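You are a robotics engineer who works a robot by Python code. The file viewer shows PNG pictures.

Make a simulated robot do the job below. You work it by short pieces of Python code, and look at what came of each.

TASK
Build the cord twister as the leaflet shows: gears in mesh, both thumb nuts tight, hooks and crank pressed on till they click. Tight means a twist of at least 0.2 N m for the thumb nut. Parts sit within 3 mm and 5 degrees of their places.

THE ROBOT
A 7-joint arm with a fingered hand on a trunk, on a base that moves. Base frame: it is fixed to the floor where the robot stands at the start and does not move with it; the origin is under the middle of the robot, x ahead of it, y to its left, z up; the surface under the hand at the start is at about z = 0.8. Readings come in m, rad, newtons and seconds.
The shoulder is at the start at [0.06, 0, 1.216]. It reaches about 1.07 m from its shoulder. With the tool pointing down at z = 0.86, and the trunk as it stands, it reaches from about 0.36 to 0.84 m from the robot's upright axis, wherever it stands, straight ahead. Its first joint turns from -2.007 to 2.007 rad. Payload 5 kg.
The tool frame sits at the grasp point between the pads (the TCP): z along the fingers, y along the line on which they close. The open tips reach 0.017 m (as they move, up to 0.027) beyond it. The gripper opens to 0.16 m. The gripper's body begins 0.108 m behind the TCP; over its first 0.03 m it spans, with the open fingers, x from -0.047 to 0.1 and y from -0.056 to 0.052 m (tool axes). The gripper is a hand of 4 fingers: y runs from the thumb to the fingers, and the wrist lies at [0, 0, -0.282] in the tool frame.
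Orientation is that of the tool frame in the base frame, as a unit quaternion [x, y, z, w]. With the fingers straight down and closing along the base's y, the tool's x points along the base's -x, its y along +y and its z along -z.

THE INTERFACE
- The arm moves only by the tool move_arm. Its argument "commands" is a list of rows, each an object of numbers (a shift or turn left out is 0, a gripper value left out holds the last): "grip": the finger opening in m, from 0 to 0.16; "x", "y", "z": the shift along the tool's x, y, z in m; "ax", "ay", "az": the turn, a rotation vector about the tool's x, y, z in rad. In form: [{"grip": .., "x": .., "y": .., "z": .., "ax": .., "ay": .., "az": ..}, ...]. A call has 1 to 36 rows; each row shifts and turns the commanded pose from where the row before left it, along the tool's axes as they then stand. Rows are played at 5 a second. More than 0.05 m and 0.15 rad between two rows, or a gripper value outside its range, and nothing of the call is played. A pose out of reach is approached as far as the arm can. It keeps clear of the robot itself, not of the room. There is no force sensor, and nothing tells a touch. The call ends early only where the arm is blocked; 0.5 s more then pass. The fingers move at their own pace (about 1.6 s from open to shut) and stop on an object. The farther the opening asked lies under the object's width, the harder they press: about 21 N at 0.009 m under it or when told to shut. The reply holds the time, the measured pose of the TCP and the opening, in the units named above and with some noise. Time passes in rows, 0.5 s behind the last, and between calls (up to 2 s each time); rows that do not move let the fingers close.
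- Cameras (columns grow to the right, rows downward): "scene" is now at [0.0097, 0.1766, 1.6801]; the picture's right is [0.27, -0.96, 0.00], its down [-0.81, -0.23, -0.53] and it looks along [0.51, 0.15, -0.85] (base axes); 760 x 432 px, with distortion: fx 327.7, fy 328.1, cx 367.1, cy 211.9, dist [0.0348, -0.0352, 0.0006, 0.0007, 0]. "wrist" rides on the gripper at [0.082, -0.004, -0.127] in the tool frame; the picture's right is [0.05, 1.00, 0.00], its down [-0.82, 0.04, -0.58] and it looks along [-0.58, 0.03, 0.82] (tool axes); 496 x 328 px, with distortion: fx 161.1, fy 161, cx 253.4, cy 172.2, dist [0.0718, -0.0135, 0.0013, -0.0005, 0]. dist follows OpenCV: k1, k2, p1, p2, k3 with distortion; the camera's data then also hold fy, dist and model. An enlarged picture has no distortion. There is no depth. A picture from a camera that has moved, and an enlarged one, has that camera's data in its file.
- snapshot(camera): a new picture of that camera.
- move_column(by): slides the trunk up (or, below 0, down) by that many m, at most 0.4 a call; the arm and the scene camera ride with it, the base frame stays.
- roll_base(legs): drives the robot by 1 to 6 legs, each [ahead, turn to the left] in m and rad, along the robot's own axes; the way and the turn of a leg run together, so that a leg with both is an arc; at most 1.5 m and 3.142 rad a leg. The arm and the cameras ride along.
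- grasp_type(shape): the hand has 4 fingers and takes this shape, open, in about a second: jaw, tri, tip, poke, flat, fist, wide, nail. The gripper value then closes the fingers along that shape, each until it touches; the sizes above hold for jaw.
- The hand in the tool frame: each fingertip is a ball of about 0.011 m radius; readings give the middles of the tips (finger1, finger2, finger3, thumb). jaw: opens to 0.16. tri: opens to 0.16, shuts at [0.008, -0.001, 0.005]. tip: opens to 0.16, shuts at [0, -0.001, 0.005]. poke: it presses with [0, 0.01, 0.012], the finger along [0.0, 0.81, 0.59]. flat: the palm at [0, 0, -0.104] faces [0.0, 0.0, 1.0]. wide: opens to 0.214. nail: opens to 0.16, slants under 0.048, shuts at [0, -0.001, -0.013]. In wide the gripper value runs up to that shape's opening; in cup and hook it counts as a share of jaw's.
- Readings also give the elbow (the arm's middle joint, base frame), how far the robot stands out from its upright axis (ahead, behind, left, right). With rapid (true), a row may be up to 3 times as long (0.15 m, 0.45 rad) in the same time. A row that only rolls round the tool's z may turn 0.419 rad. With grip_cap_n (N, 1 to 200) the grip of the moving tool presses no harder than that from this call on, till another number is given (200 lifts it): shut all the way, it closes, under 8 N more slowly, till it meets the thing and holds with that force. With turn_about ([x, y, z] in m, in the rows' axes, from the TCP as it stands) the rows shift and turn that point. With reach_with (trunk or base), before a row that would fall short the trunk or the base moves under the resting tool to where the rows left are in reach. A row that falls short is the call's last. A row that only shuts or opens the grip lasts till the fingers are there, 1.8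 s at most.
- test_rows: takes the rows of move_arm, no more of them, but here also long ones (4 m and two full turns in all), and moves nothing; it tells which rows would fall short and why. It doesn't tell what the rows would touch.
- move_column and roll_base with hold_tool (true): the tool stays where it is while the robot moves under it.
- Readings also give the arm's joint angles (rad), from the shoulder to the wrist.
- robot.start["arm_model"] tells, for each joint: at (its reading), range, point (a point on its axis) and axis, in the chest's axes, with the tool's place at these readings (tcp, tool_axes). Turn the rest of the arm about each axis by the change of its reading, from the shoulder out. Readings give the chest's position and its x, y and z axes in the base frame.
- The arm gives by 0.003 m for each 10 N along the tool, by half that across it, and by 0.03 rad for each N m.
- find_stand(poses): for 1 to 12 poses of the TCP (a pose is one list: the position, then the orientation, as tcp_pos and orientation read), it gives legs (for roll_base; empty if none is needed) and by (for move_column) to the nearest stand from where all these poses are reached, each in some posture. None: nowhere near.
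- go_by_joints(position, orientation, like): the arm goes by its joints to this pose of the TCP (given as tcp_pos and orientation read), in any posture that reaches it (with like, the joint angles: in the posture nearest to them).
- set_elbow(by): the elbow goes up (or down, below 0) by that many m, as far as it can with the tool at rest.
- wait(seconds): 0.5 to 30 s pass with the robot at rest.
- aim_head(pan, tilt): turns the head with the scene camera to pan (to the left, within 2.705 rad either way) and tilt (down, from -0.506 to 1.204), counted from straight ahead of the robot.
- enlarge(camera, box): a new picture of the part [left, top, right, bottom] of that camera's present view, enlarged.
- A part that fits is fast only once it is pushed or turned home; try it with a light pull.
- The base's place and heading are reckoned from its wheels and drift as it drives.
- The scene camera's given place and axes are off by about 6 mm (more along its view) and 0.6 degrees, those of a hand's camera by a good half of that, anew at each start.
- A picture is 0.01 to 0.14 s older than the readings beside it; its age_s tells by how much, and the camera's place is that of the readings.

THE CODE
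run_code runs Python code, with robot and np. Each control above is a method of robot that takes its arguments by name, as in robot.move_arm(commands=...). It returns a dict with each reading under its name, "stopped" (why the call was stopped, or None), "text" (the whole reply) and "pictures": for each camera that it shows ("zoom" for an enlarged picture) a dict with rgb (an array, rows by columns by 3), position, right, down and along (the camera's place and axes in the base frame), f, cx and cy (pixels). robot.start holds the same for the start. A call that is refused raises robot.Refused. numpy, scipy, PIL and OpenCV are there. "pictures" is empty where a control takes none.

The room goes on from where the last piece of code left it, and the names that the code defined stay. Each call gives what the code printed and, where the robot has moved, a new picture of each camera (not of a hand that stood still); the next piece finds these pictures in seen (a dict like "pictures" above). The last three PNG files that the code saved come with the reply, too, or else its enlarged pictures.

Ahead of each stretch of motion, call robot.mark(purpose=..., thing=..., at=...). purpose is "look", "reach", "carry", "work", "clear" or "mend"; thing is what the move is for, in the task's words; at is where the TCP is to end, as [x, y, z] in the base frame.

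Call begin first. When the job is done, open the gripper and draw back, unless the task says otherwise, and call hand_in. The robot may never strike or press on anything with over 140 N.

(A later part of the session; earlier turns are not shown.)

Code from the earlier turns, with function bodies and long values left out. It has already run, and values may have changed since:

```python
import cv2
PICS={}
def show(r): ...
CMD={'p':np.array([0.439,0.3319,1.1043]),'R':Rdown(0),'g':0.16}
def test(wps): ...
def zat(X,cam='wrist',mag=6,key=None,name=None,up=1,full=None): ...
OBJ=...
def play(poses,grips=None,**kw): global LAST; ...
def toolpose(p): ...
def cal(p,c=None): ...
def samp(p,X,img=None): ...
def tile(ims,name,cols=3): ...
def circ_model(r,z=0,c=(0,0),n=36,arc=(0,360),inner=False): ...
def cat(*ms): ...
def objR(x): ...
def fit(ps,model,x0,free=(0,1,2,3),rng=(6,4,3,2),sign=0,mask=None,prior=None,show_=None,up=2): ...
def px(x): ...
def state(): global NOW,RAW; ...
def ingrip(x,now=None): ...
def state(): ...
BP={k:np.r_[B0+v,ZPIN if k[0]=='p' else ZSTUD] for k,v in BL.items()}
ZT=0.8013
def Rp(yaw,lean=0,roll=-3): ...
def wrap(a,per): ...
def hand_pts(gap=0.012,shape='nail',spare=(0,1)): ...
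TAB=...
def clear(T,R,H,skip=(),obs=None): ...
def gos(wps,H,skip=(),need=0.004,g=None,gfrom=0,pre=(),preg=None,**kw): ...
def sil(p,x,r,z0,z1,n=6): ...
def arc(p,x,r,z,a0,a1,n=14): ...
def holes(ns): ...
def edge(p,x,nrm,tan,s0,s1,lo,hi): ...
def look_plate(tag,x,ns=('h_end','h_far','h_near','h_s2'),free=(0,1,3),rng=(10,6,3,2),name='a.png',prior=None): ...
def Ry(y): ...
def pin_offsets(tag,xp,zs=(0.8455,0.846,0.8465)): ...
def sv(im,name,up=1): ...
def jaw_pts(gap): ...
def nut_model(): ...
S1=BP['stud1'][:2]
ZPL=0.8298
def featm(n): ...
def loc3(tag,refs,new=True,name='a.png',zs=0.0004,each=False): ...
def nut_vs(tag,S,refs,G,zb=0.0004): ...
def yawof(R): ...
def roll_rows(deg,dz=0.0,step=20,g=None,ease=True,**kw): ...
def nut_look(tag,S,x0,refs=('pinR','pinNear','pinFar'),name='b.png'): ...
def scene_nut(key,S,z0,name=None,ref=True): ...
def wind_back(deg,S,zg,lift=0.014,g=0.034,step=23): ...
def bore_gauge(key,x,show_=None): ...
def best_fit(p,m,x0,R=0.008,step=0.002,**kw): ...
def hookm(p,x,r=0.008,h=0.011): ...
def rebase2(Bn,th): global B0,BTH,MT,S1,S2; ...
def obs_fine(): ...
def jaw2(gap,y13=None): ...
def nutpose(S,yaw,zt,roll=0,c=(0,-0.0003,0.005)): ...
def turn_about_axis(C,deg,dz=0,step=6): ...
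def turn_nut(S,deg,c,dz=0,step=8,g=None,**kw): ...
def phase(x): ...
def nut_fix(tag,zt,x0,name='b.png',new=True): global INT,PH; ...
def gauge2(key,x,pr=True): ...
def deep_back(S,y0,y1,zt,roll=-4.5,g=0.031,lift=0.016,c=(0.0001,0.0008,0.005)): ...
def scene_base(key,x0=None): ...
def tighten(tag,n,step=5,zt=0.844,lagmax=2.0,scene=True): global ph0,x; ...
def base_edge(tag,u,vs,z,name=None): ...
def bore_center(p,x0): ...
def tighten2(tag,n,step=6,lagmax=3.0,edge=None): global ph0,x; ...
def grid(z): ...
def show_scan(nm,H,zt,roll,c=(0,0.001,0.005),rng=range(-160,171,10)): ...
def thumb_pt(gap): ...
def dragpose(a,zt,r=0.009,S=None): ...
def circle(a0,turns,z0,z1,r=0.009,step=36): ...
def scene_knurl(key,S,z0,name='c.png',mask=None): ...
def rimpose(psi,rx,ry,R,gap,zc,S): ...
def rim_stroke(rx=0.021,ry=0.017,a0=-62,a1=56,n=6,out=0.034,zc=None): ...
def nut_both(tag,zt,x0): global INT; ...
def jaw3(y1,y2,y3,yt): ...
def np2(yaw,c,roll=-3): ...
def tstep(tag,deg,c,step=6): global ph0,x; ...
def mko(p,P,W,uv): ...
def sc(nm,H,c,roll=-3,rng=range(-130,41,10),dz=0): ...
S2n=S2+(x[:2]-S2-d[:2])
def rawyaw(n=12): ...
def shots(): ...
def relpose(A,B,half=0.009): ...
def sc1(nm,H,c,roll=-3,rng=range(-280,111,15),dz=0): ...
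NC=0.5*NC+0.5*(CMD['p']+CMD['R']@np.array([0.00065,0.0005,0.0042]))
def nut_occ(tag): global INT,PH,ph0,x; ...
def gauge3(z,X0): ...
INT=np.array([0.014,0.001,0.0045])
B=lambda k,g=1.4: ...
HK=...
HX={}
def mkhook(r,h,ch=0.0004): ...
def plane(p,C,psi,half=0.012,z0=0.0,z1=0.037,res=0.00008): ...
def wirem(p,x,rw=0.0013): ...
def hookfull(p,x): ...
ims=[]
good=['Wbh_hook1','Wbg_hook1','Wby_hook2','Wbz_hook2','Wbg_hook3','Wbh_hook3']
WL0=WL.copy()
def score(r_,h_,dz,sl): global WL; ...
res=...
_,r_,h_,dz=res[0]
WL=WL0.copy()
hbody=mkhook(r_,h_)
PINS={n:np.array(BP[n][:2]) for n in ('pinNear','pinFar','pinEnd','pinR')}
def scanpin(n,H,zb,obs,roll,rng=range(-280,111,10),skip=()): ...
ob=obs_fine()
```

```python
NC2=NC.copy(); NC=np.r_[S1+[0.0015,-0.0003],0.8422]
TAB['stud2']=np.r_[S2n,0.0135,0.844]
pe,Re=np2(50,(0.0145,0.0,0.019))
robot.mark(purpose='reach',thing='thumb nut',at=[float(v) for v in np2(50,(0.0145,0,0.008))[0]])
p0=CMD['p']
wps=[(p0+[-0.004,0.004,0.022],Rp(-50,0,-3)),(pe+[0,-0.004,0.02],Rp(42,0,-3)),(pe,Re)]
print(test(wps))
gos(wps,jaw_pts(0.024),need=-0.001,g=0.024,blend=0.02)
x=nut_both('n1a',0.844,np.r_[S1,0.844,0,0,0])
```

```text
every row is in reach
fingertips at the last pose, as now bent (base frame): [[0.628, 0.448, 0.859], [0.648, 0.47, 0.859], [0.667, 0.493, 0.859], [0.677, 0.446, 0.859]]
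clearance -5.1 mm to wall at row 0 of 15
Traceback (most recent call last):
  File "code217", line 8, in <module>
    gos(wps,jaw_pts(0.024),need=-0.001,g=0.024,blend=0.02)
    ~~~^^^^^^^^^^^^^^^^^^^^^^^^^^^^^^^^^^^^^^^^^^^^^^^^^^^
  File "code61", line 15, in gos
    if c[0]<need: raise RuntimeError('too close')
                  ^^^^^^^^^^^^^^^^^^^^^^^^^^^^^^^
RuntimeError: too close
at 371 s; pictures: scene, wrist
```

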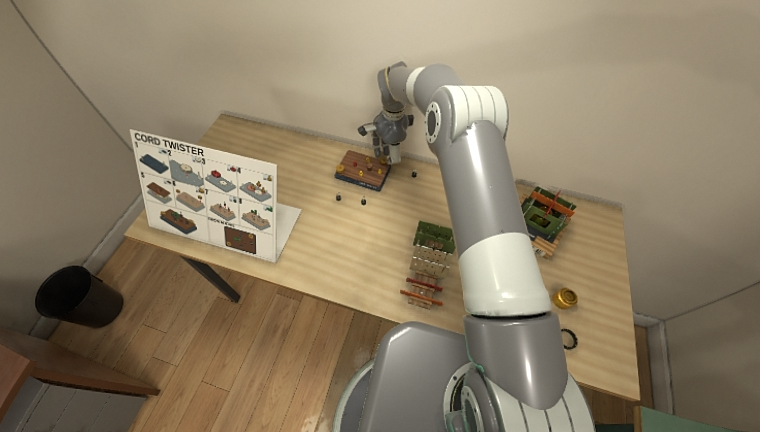

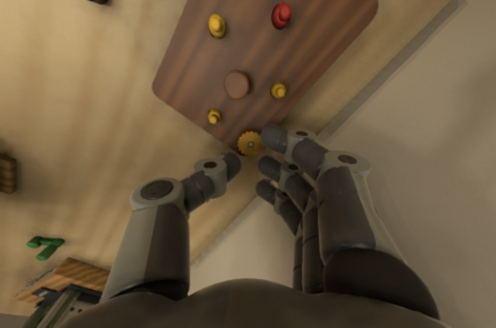

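```python
wps=[(p0+[-0.012,0.010,0.022],Rp(-50,0,-3)),(pe+[0,-0.004,0.02],Rp(42,0,-3)),(pe,Re)]
gos(wps,jaw_pts(0.016),need=-0.004,g=0.024,gfrom=3,blend=0.02)
x=nut_both('n1a',0.844,np.r_[S1,0.844,0,0,0])
```

```text
clearance -2.6 mm to wall at row 0 of 15
t 374.1 tcp [0.6625, 0.459, 0.8629] yaw 49.94 zax [-0.0421  0.0289] open 0.0237 stopped None
  q [-0.504, 1.368, 0.412, 0.644, -0.787, 1.414, -2.1] tips [[0.0307, 0.0232, 0.0056], [-0.0005, 0.0219, 0.0052], [-0.0293, 0.0214, 0.0071], [-0.0001, -0.0251, 0.0036]]
  cmd [0.6649 0.4579 0.8612]  cam-cmd [-4.3  1.3  2.1] read-cmd [-2.4  1.1  1.7] rot err [-0.25  0.12  0.06] chest z 1.2186
nut xyz [653.45 446.47 844.  ] spin -7.65 tilt [0. 0.] n 133 med 0.24 px inl 0.94 in tool [15.18 -1.85 18.49] phase in hand 2.34 in room 12.35 yaw err 0.00
   by scale in tool [14.97 -1.88 18.93]
at 374 s; pictures: scene, wrist, b.png
```

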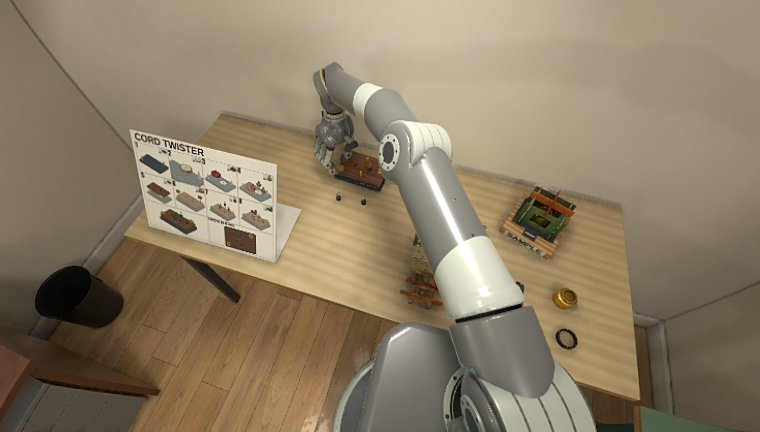

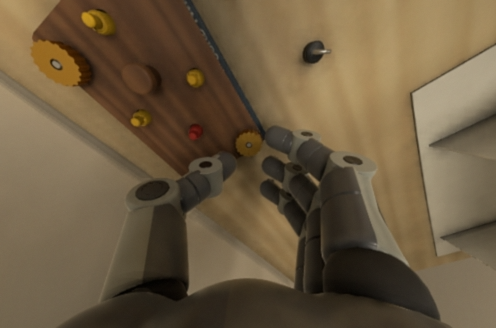

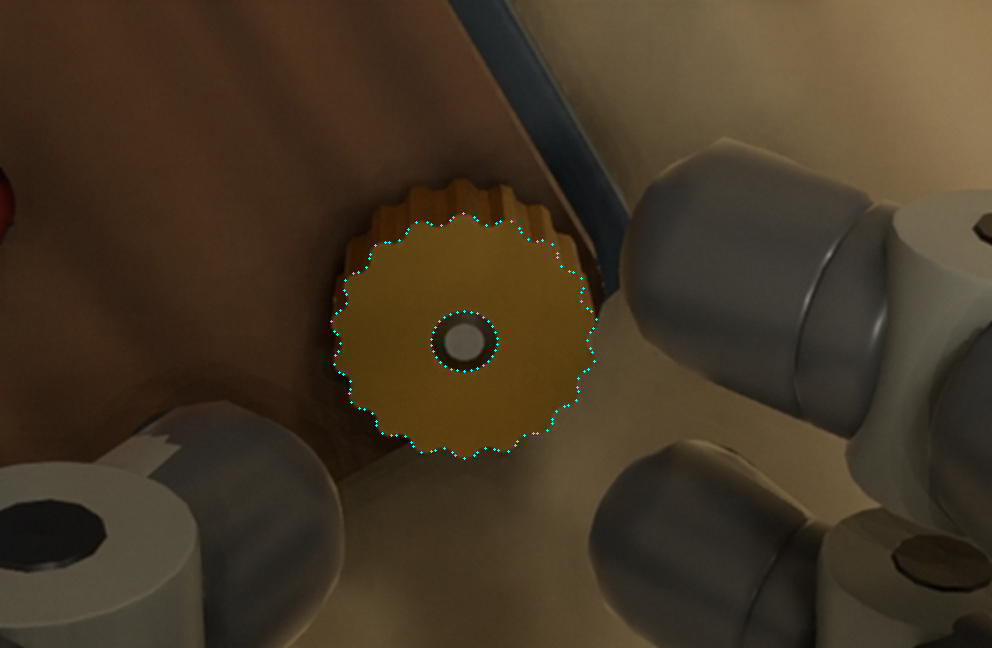

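```python
NC=CMD['p']+CMD['R']@INT; print(NC); ph0=PH
ps=[np2(50,(0.0145,0.0,z_)) for z_ in (0.013,0.008,0.0068,0.0068,0.0068,0.0068)]
play(ps,[0.024,0.024,0.0,0.0,0.0,0.0],grip_cap_n=8)
INT=np.array([0.0145,0.0,0.007]); nut_occ('n1b')
```

```text
[0.6559 0.4458 0.8424]
t 375.7 tcp [0.6623, 0.4575, 0.8525] yaw 49.79 zax [-0.0421  0.0289] open 0.0093 stopped None
  q [-0.503, 1.384, 0.412, 0.642, -0.784, 1.395, -2.093] tips [[0.0297, 0.0148, 0.0074], [0.0001, 0.0176, 0.0053], [-0.0307, 0.0088, 0.005], [-0.0001, -0.019, 0.0042]]
  cmd [0.6655 0.4567 0.8491]  cam-cmd [-3.7  0.7  3. ] read-cmd [-3.2  0.8  3.4] rot err [-0.28  0.09 -0.09] chest z 1.2186
nut xyz [653.84 447.   844.  ] spin -7.65 tilt [0. 0.] n 114 med 0.30 px inl 0.96 in tool [13.73  0.1   7.43] in hand 2.50 lag 0.16 room 12.35 yaw err -0.15
at 376 s; pictures: scene, wrist, b.png
```

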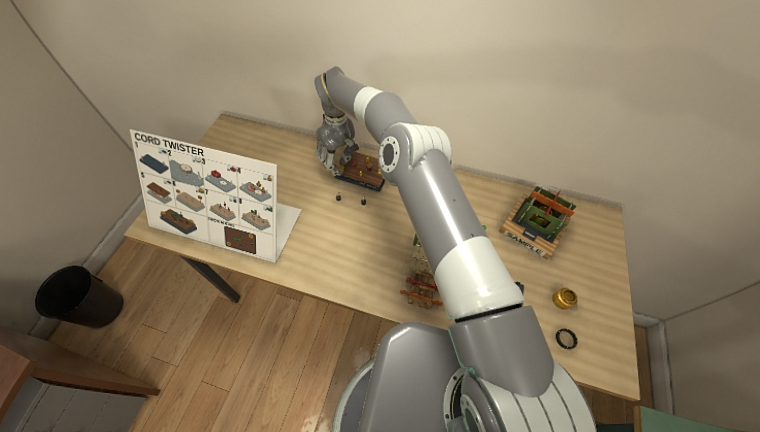

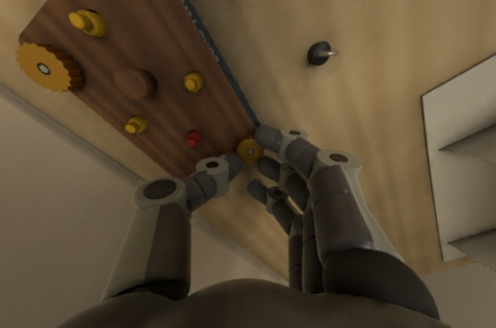

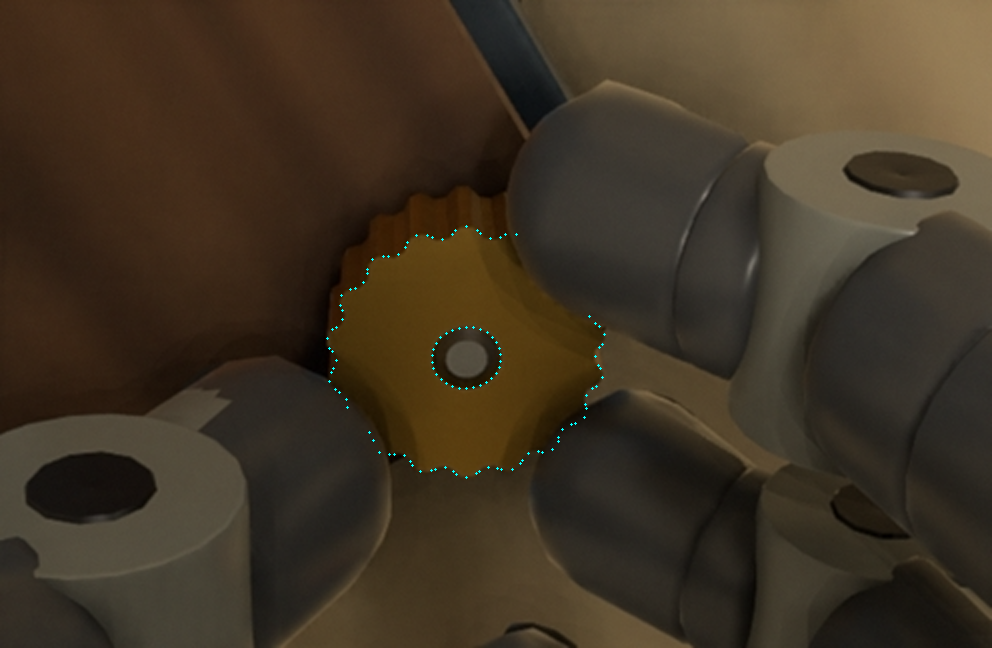

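```python
cc=(0.0145,0.0003,-0.0012)
robot.mark(purpose='work',thing='thumb nut',at=[float(v) for v in np2(10,cc)[0]])
ps=[np2(50,(0.0148,0.0003,z_)) for z_ in (0.0068,0.0065,0.006,0.005,0.002)]+[np2(48,(0.0145,0.0003,0.0)),np2(43,cc),np2(37,cc)]
play(ps,None,grip_cap_n=200)
INT=np.array([0.0155,0.0,0.0075]); nut_occ('n1c')
zb=zat(OBJ['base'],cam='scene',key='Sn1c_base',name='c.png',up=1.5); xs=scene_base('Sn1c_base')
```

```text
t 377.8 tcp [0.6652, 0.4557, 0.853] yaw 37.09 zax [-0.0304  0.0404] open 0.0074 stopped None
  q [-0.501, 1.374, 0.389, 0.656, -0.75, 1.37, -1.874] tips [[0.0305, 0.0113, 0.0049], [-0.0005, 0.0136, 0.0054], [-0.0302, 0.0043, 0.0036], [-0.0007, -0.0108, 0.0018]]
  cmd [0.6676 0.4543 0.8411]  cam-cmd [-2.6  1.3 13.2] read-cmd [-2.4  1.4 11.9] rot err [-0.04  0.02  0.33] chest z 1.2161
nut xyz [652.49 446.02 844.  ] spin 0.78 tilt [0. 0.] n 69 med 0.44 px inl 0.77 in tool [16.22  0.44  5.96] in hand 3.56 lag 1.06 room 0.78 yaw err 0.22
scene: base [682.93 356.49] spin 0.10 text centre [629.85 346.45] n 216 med 0.17 px inl 0.88
at 378 s; pictures: scene, wrist, b.png, c.png
```

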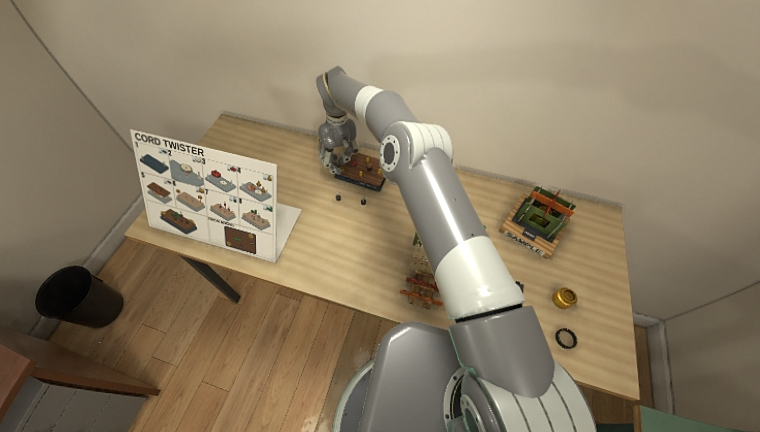

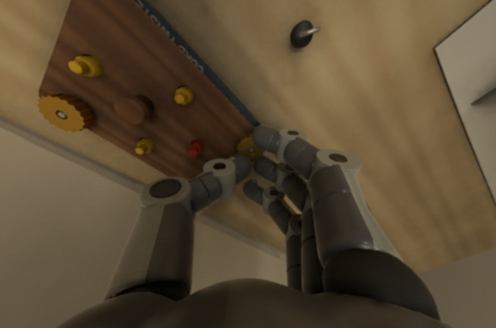

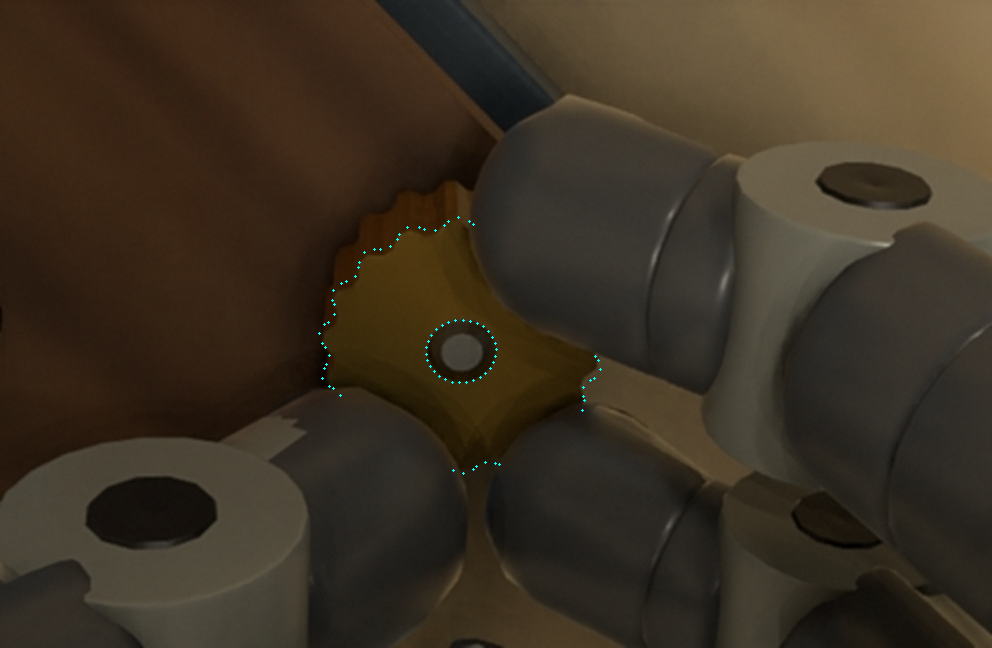

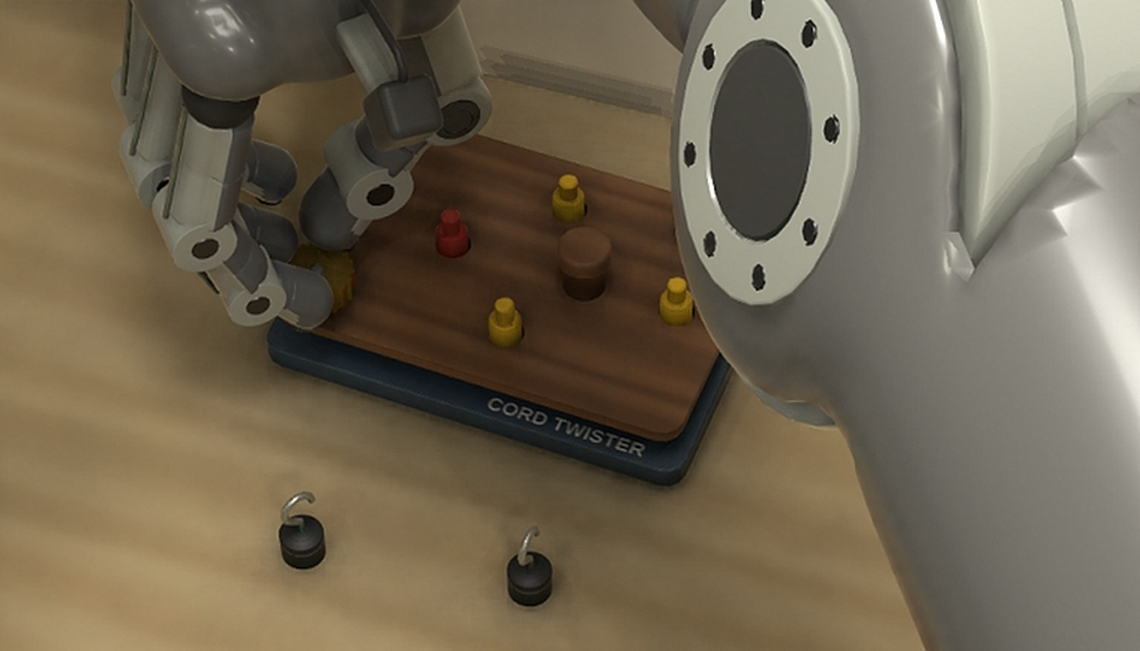

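```python
for j,y_ in enumerate((24,11,-2)):
    y0=yawof(CMD['R']); l0=PH
    play([np2((y0+y_)/2,cc),np2(y_,cc)])
    nut_occ('n1d%d'%j)
    ye=wrap(yawof(NOW[1])-y_,360)
    if ye>0.55 or wrap(PH-l0-6,20)+6>5: break
zb=zat(OBJ['base'],cam='scene',key='Sn1d_base',name='c.png',up=1.5); xs=scene_base('Sn1d_base')
```

```text
t 378.6 tcp [0.6656, 0.4509, 0.8538] yaw 24.48 zax [-0.0271  0.0494] open 0.0057 stopped None
  q [-0.496, 1.356, 0.368, 0.689, -0.71, 1.335, -1.649] tips [[0.0301, 0.012, 0.006], [-0.0005, 0.0136, 0.0054], [-0.0302, 0.0008, 0.0034], [-0.0007, -0.0108, 0.0018]]
  cmd [0.6692 0.4515 0.8411]  cam-cmd [-2.   0.3 12.9] read-cmd [-3.6 -0.6 12.7] rot err [0.06 0.33 0.54] chest z 1.2161
nut xyz [651.92 445.69 844.  ] spin -4.27 tilt [0. 0.] n 70 med 0.38 px inl 0.80 in tool [16.29  0.85  6.18] in hand 11.22 lag 7.66 room 15.73 yaw err 0.51
scene: base [682.66 356.71] spin 0.10 text centre [629.58 346.68] n 215 med 0.15 px inl 0.91
at 379 s; pictures: scene, wrist, b.png, c.png
```

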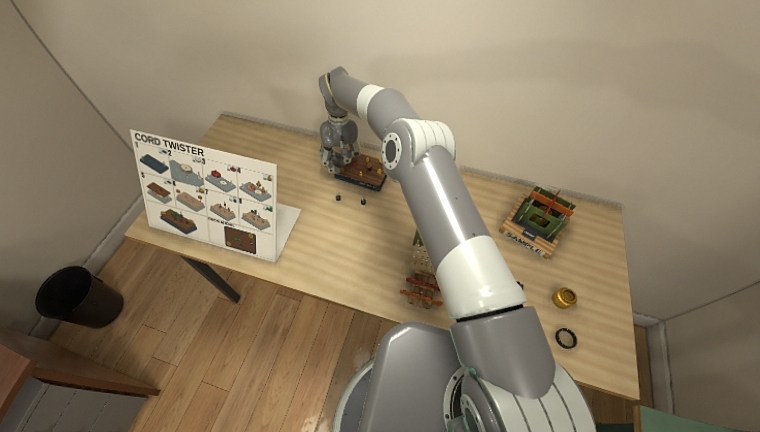

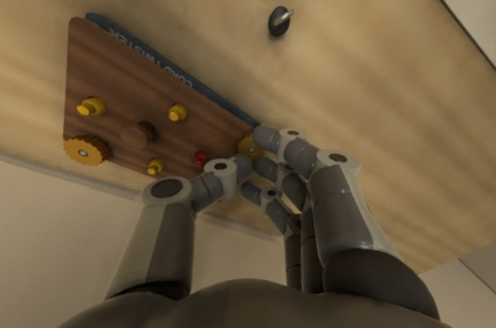

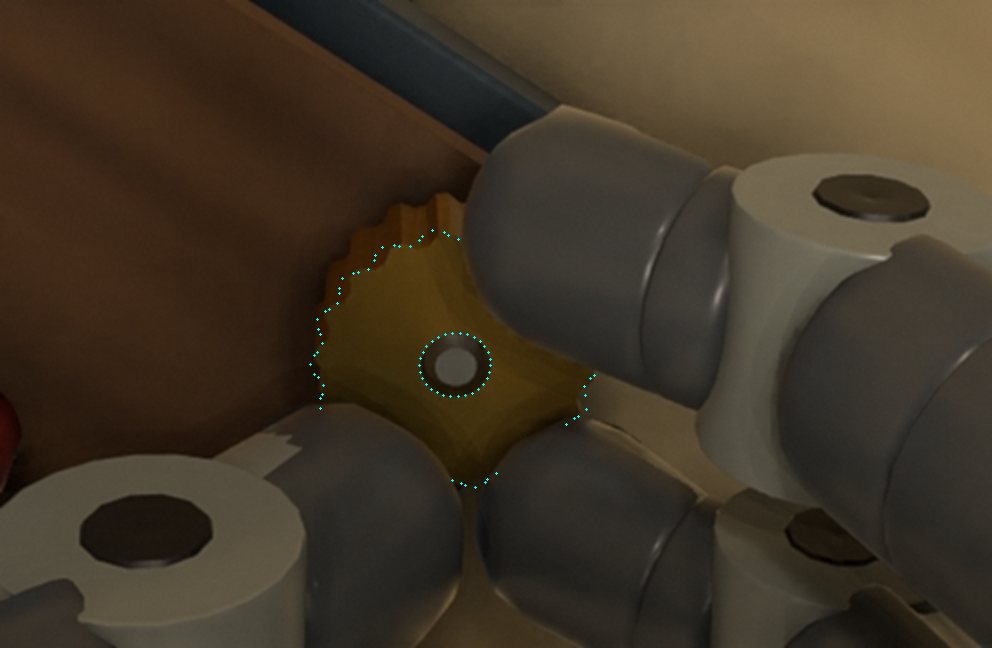

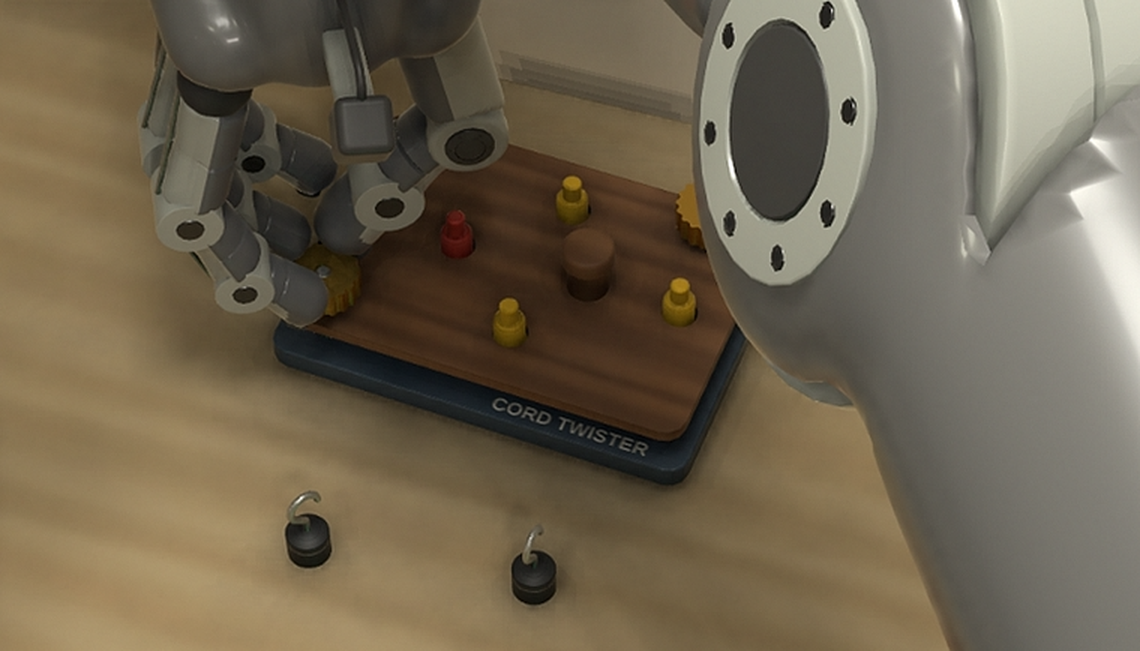

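```python
cc=(0.0145,0.0005,-0.0042)
play([np2(22,(0.0145,0.0005,-0.0035)),np2(16,cc),np2(10,cc)])
nut_occ('n1e')
zb=zat(OBJ['base'],cam='scene',key='Sn1e_base',name='c.png',up=1.5); xs=scene_base('Sn1e_base')
```

```text
t 379.6 tcp [0.6668, 0.4486, 0.8542] yaw 10.79 zax [-0.0147  0.0488] open 0.0057 stopped None
  q [-0.489, 1.335, 0.365, 0.731, -0.703, 1.297, -1.389] tips [[0.0303, 0.0112, 0.0063], [-0.0005, 0.0136, 0.0054], [-0.0297, 0.0003, 0.0027], [-0.0007, -0.0108, 0.0018]]
  cmd [0.6702 0.448  0.8381]  cam-cmd [-2.5  1.1 16. ] read-cmd [-3.4  0.6 16.1] rot err [-0.04  0.29  0.82] chest z 1.2176
nut xyz [651.58 446.4  844.  ] spin -4.40 tilt [0. 0.] n 69 med 0.46 px inl 0.70 in tool [16.64  0.67  5.46] in hand 4.80 lag 13.59 room 15.60 yaw err 0.80
scene: base [684.47 356.93] spin 0.05 text centre [631.38 346.94] n 219 med 0.15 px inl 0.91
at 380 s; pictures: scene, wrist, b.png, c.png
```

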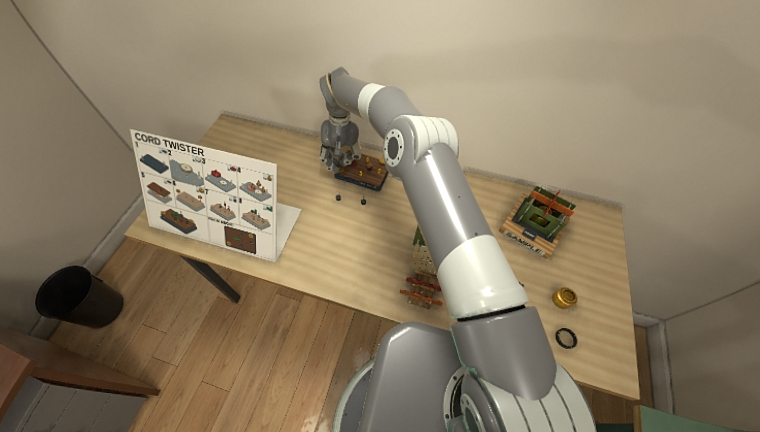

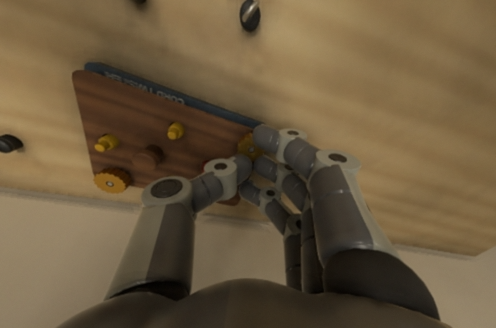

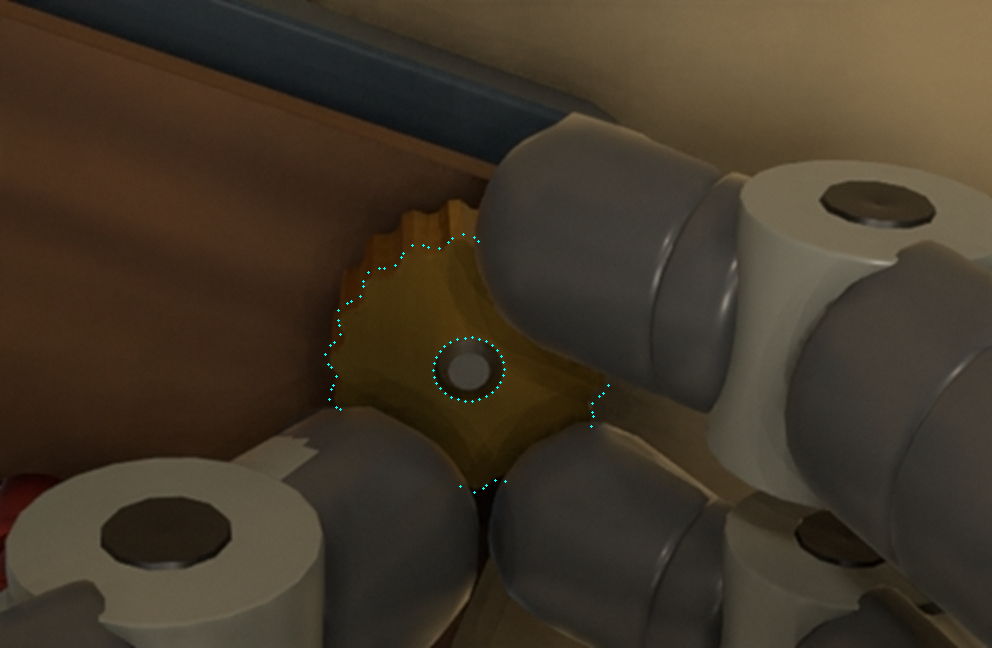

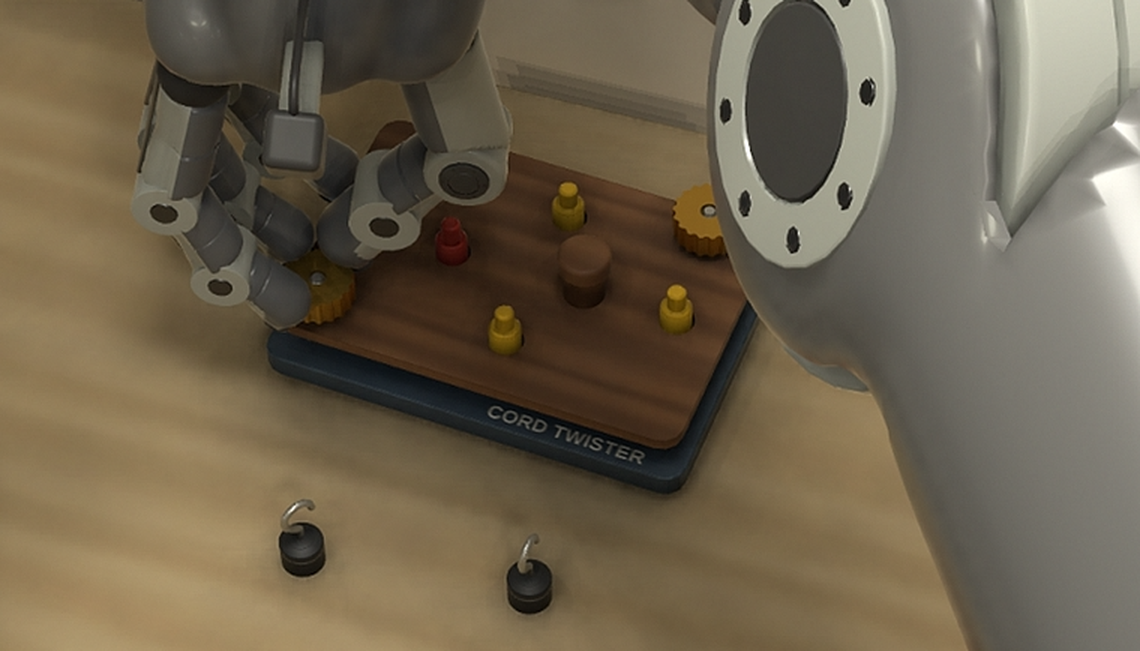

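```python
B=lambda k,g=1.5: cv2.resize(np.clip(PICS[k]['rgb']*g,0,255).astype(np.uint8),(600,392))
tile([B(k) for k in ('Wm_white','Wn_white','Wo_white','Sm_hand','Sn_hand','Sad_hand','Wae_red','Wam_p3','Wbb_knob')],'a.png',3)
for k in ('Wm_white','Wn_white','Wo_white','Wae_red','Wam_p3','Wbb_knob'):
    t,R=toolpose(PICS[k]); print(k,t.round(4),(R.T@[0,0,1.]).round(3))
```

```text
Wm_white [ 0.6755 -0.0049  0.8002] [-0.003  0.006 -1.   ]
Wn_white [ 0.6751 -0.0057  0.8074] [ 0.  0. -1.]
Wo_white [ 0.6751 -0.0057  0.8073] [ 0.001 -0.    -1.   ]
Wae_red [0.6506 0.6112 0.8108] [-0.279  0.037 -0.96 ]
Wam_p3 [0.2972 0.3992 0.8093] [-0.002  0.025 -1.   ]
Wbb_knob [0.454  0.3713 0.8181] [-0.001  0.024 -1.   ]
at 380 s; pictures: a.png
```

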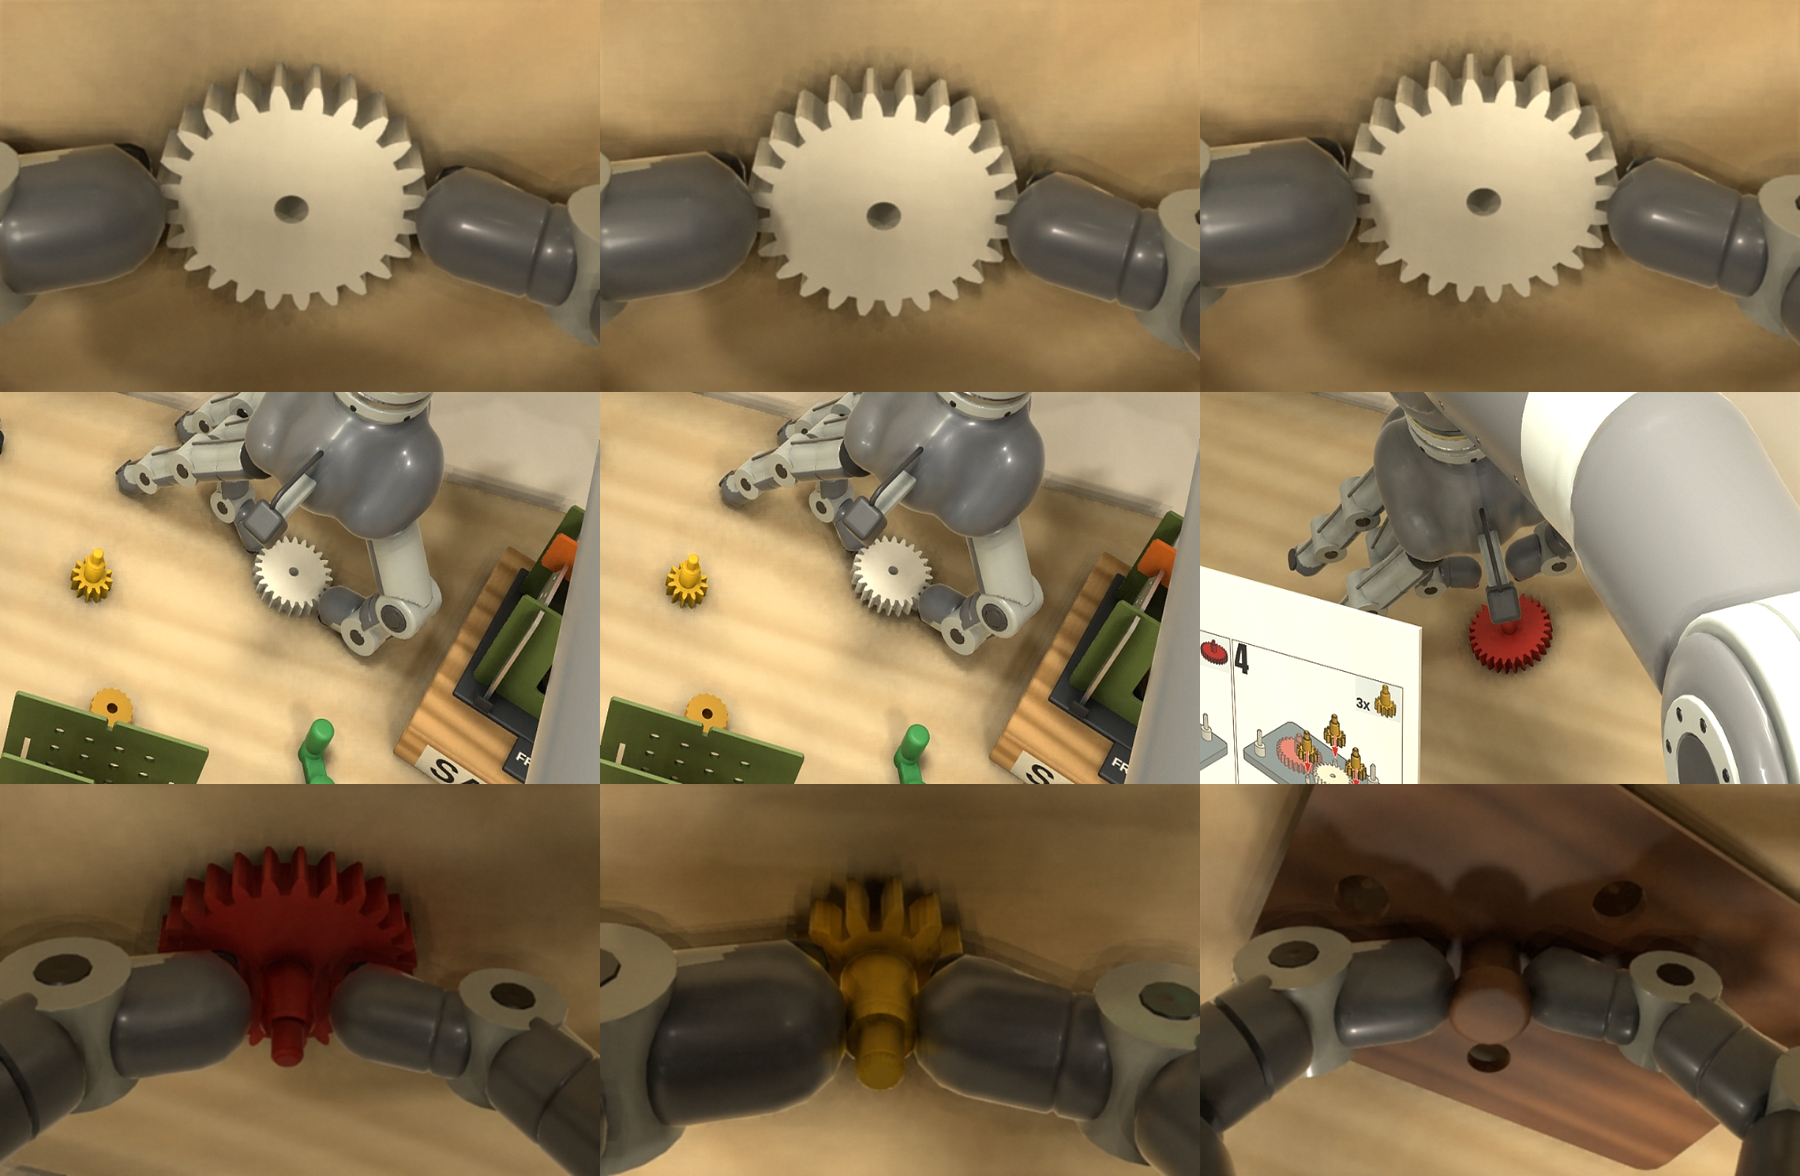

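```python
PC=(S1+S2n)/2; ang=np.radians(-6.2); PU=np.array([np.cos(ang),np.sin(ang)]); PV=np.array([-np.sin(ang),np.cos(ang)])
_clear_old=clear
def clear(T,R,H,skip=(),obs=None):
    W=T+H[:,:3]@R.T; u=np.abs((W[:,:2]-PC)@PU); v=np.abs((W[:,:2]-PC)@PV); best=[_clear_old(T,R,H,skip,obs)]
    if 'plate' not in skip:
        for a,b,zt in ((0.053,0.0835,ZPL),(0.058,0.088,0.813)):
            d=np.sqrt(np.maximum(u-a,0)**2+np.maximum(v-b,0)**2+np.maximum(W[:,2]-zt,0)**2)-H[:,3]; best.append((d.min(),'plate'))
    return min(best)
HP={'hook1':np.array([0.5602,0.4258]),'hook2':np.array([0.5663,0.3433]),'hook3':np.array([0.7193,0.2087])}
def scang(n,H,roll,rng):
    o=[]
    for y in rng:
        R=Rp(y,0,roll); T=np.r_[HP[n],ZT]-R@np.array([0,-0.001,-0.001]); c_=clear(T,R,H,skip=(n,),obs=obs_fine()); o.append('%d:%.0f%s'%(y,c_[0]*1000,'' if c_[0]>0.008 else '('+c_[1][:7]+')'))
    print(n,' '.join(o))
Hn=hand_pts(0.027,'nail',(0,1))
for n in HP: scang(n,Hn,-1.5,range(-110,131,10))
for dz in (0.0,0.003):
  for n in ('pinNear','pinEnd','pinFar'):
    scanpin(n,hand_pts(0.025,'nail',(0,1)),-0.001+dz,obs_fine(),-1.5,rng=range(-70,101,5))
```

```text
hook1 -110:-11(plate) -100:-12(stud1) -90:-12(stud1) -80:-11(plate) -70:-11(plate) -60:-12(stud1) -50:-11(plate) -40:-1(plate) -30:13 -20:13 -10:4(hook2) 0:-3(hook2) 10:-2(hook2) 20:5(hook2) 30:14 40:20 50:14 60:9 70:6(plate) 80:5(plate) 90:5(plate) 100:1(stud1) 110:2(stud1) 120:9 130:19
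hook2 -110:-11(plate) -100:-12(knob) -90:-11(plate) -80:-11(plate) -70:-12(knob) -60:-11(plate) -50:-12(pinNear) -40:-11(plate) -30:-11(plate) -20:-9(plate) -10:-5(hook1) 0:4(hook1) 10:3(hook1) 20:-6(hook1) 30:-2(hook1) 40:9 50:1(plate) 60:-3(plate) 70:-6(plate) 80:-8(plate) 90:-7(plate) 100:-6(plate) 110:-3(plate) 120:2(plate) 130:8
hook3 -110:-63(wall) -100:-63(wall) -90:-61(wall) -80:-63(wall) -70:-62(wall) -60:-56(wall) -50:-47(wall) -40:-35(wall) -30:-19(wall) -20:-12(stud2) -10:-12(stud2) 0:-11(plate) 10:-12(stud2) 20:-12(stud2) 30:-11(plate) 40:-11(plate) 50:-11(plate) 60:-4(plate) 70:-5(wall) 80:-8(wall) 90:-8(wall) 100:-7(wall) 110:-3(wall) 120:3(wall) 130:-6(wall)
pinNear -70:3 -65:3(red_top) -60:1(red_top) -55:-1(red_top) -50:-1(red_top) -45:-1(red_top) -40:-0(red_top) -35:2(red_top) -30:3 -25:4 -20:6 -15:8 -10:7 -5:6 0:5 5:5 10:3 15:1(knob) 20:-2(knob) 25:-5(knob) 30:-7(knob) 35:-10(knob) 40:-11(knob) 45:-12(knob) 50:-12(knob) 55:-12(knob) 60:-12(knob) 65:-12(knob) 70:-11(knob) 75:-9(knob) 80:-6(knob) 85:-3(knob) 90:-1(knob) 95:2(knob) 100:4
pinEnd -70:-18(wall) -65:-15(wall) -60:-12(wall) -55:-8(wall) -50:-3(wall) -45:2(knob) -40:-1(knob) -35:-3(knob) -30:-6(knob) -25:-8(knob) -20:-9(knob) -15:-10(knob) -10:-11(knob) -5:-11(knob) 0:-11(knob) 5:-10(knob) 10:-9(knob) 15:-7(knob) 20:-5(knob) 25:-9(stud1) 30:-8(stud1) 35:-1(stud1) 40:5 45:4 50:2(stud2) 55:-2(hook2) 60:-5(hook2) 65:-5(hook2) 70:-5(stud2) 75:-5(stud2) 80:-6(stud2) 85:-6(stud2) 90:-6(stud2) 95:-6(stud2) 100:-5(stud2)
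pinFar -70:-53(wall) -65:-51(wall) -60:-48(wall) -55:-43(wall) -50:-38(wall) -45:-33(wall) -40:-26(wall) -35:-19(wall) -30:-10(wall) -25:-2(wall) -20:1(stud2) -15:-1(stud2) -10:-2(stud2) -5:-3(stud2) 0:-3(stud2) 5:-3(stud2) 10:-3(stud2) 15:-3(stud2) 20:-6(stud1) 25:-9(stud1) 30:-5(stud1) 35:-1(red_top) 40:-1(red_top) 45:-1(stud1) 50:-6(stud1) 55:-9(stud1) 60:-6(stud1) 65:-0(stud1) 70:4 75:2(knob) 80:-1(knob) 85:-3(knob) 90:-6(knob) 95:-8(knob) 100:-9(knob)
pinNear -70:6 -65:5 -60:3 -55:2(red_top) -50:2(red_top) -45:2(red_top) -40:3(red_top) -35:4 -30:6 -25:7 -20:8 -15:11 -10:9 -5:8 0:8 5:6 10:3 15:1(knob) 20:-1(knob) 25:-4(knob) 30:-6(knob) 35:-8(knob) 40:-9(knob) 45:-9(knob) 50:-9(knob) 55:-10(knob) 60:-9(knob) 65:-9(knob) 70:-8(knob) 75:-7(knob) 80:-5(knob) 85:-3(knob) 90:-0(knob) 95:2(knob) 100:4
pinEnd -70:-18(wall) -65:-15(wall) -60:-12(wall) -55:-8(wall) -50:-3(wall) -45:2(knob) -40:0(knob) -35:-2(knob) -30:-4(knob) -25:-6(knob) -20:-7(knob) -15:-8(knob) -10:-8(knob) -5:-8(stud1) 0:-8(knob) 5:-7(knob) 10:-7(knob) 15:-5(knob) 20:-3(stud1) 25:-8(stud1) 30:-7(stud1) 35:-1(stud1) 40:6 45:5 50:3 55:0(hook2) 60:-2(hook2) 65:-2(hook2) 70:-2(stud2) 75:-2(stud2) 80:-3(stud2) 85:-3(stud2) 90:-3(stud2) 95:-3(stud2) 100:-3(stud2)
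pinFar -70:-53(wall) -65:-51(wall) -60:-48(wall) -55:-43(wall) -50:-38(wall) -45:-33(wall) -40:-26(wall) -35:-18(wall) -30:-10(wall) -25:-2(wall) -20:3 -15:2(stud2) -10:1(stud2) -5:0(stud2) 0:-0(stud2) 5:-0(stud2) 10:-0(stud2) 15:-0(stud1) 20:-6(stud1) 25:-7(stud1) 30:-5(stud1) 35:1(stud1) 40:2(red_top) 45:-0(stud1) 50:-6(stud1) 55:-7(stud1) 60:-5(stud1) 65:1(stud1) 70:4 75:2(knob) 80:0(knob) 85:-2(knob) 90:-4(knob) 95:-6(knob) 100:-7(knob)
at 380 s; pictures: none, as the robot has not moved
```

```python
robot.mark(purpose='clear',thing='thumb nut',at=[float(v) for v in np2(10,(0.0155,0.0,0.03))[0]])
pre=[np2(10,(0.0152,0.0005,0.004)),np2(10,(0.0155,0.0,0.013)),np2(10,(0.0155,0.0,0.024))]
play(pre,[None,0.02,0.02])
print('yaw err free %.2f'%wrap(yawof(NOW[1])-10,360)); x=nut_both('n1f',0.844,x)
R1=Rp(-25,0,-1.5); ph=np.r_[HP['hook1'],ZT+0.064]
robot.mark(purpose='reach',thing='hook',at=[float(v) for v in np.r_[HP['hook1'],ZT]])
gos([(CMD['p']+[-0.03,-0.005,0.012],Rp(0,0,-2.5)),(ph,R1)],jaw_pts(0.03),need=0.003,g=0.06,gfrom=2)
LAST=robot.grasp_type(shape='nail'); show(LAST); state(); CMD['g']=0.16
def see_hook(key,x0,free=(0,1,3),name='b.png',mask=None,rng=(10,6,4,3,2),full=None,zsig=None):
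    z=zat(np.array(x0[:3])+[0,0,0.014],key=key,mag=5,full=full); p=cal(z); ims=[]
    y,i=best_fit(p,hbody,np.array(x0,float),R=0.004,mask=mask)
    y,i=fit(p,hookfull,y,free=free,rng=(4,3,2,2),show_=ims,mask=mask,prior=None if zsig is None else (lambda v:[(v[2]-x0[2])/zsig*0.5]))
    if name: tile([np.clip(ims[0]*1.3,0,255).astype(np.uint8)],name,1)
    print(key,px(y),i,'in tool',(ingrip(y,toolpose(z))[0]*1000).round(2)); return y
xh=see_hook('Wh1a',np.r_[HP['hook1'],ZT,np.radians(143),0,0])
```

```text
t 380.6 tcp [0.667, 0.4485, 0.8681] yaw 10.32 zax [-0.0144  0.0489] open 0.0193 stopped None
  q [-0.483, 1.297, 0.361, 0.764, -0.702, 1.3, -1.375] tips [[0.0305, 0.021, 0.0071], [0.0006, 0.0209, 0.0069], [-0.0303, 0.0199, 0.0061], [0.0, -0.0228, 0.0043]]
  cmd [0.6714 0.4472 0.8663]  cam-cmd [-2.6  2.6  2. ] read-cmd [-4.4  1.3  1.8] rot err [-0.16  0.07  0.23] chest z 1.2177
yaw err free 0.27
nut xyz [652.72 447.48 844.  ] spin -1.23 tilt [0. 0.] n 132 med 0.25 px inl 0.91 in tool [16.1   0.61 23.73] phase in hand 8.50 in room 18.77 yaw err 0.27
   by scale in tool [15.72  0.58 24.5 ]
clearance 8.9 mm to red at row 0 of 6
t 382.4 tcp [0.5566, 0.4262, 0.8672] yaw -24.96 zax [0.0071 0.023 ] open 0.0587 stopped None
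  q [-0.536, 0.998, 0.26, 1.375, -0.532, 0.916, -0.496] tips [[0.0306, 0.0409, 0.007], [0.0002, 0.0402, 0.0067], [-0.0299, 0.04, 0.006], [-0.0005, -0.0431, 0.0042]]
  cmd [0.5602 0.4258 0.8653]  cam-cmd [-1.5  0.4  2.9] read-cmd [-3.6  0.4  1.9] rot err [-0.11  0.42  0.17] chest z 1.2177
t 383.3 tcp [0.5566, 0.4261, 0.8676] yaw -24.96 zax [0.0095 0.0245] open 0.1597 stopped None
  q [-0.536, 0.997, 0.26, 1.377, -0.532, 0.915, -0.494] tips [[0.03, 0.116, -0.0087], [-0.0005, 0.0898, 0.0075], [-0.0297, 0.1172, -0.0092], [-0.0003, -0.0894, 0.0044]]
  cmd [0.5602 0.4258 0.8653]  cam-cmd [-1.5  0.2  3.2] read-cmd [-3.6  0.3  2.3] rot err [-0.05  0.33  0.14] chest z 1.2178
Wh1a xyz [565.38 424.01 801.3 ] spin 149.72 tilt [0. 0.] n 67 med 0.33 px inl 0.72 in tool [-7.3  -0.51 65.9 ]
at 383 s; pictures: scene, wrist, b.png
```

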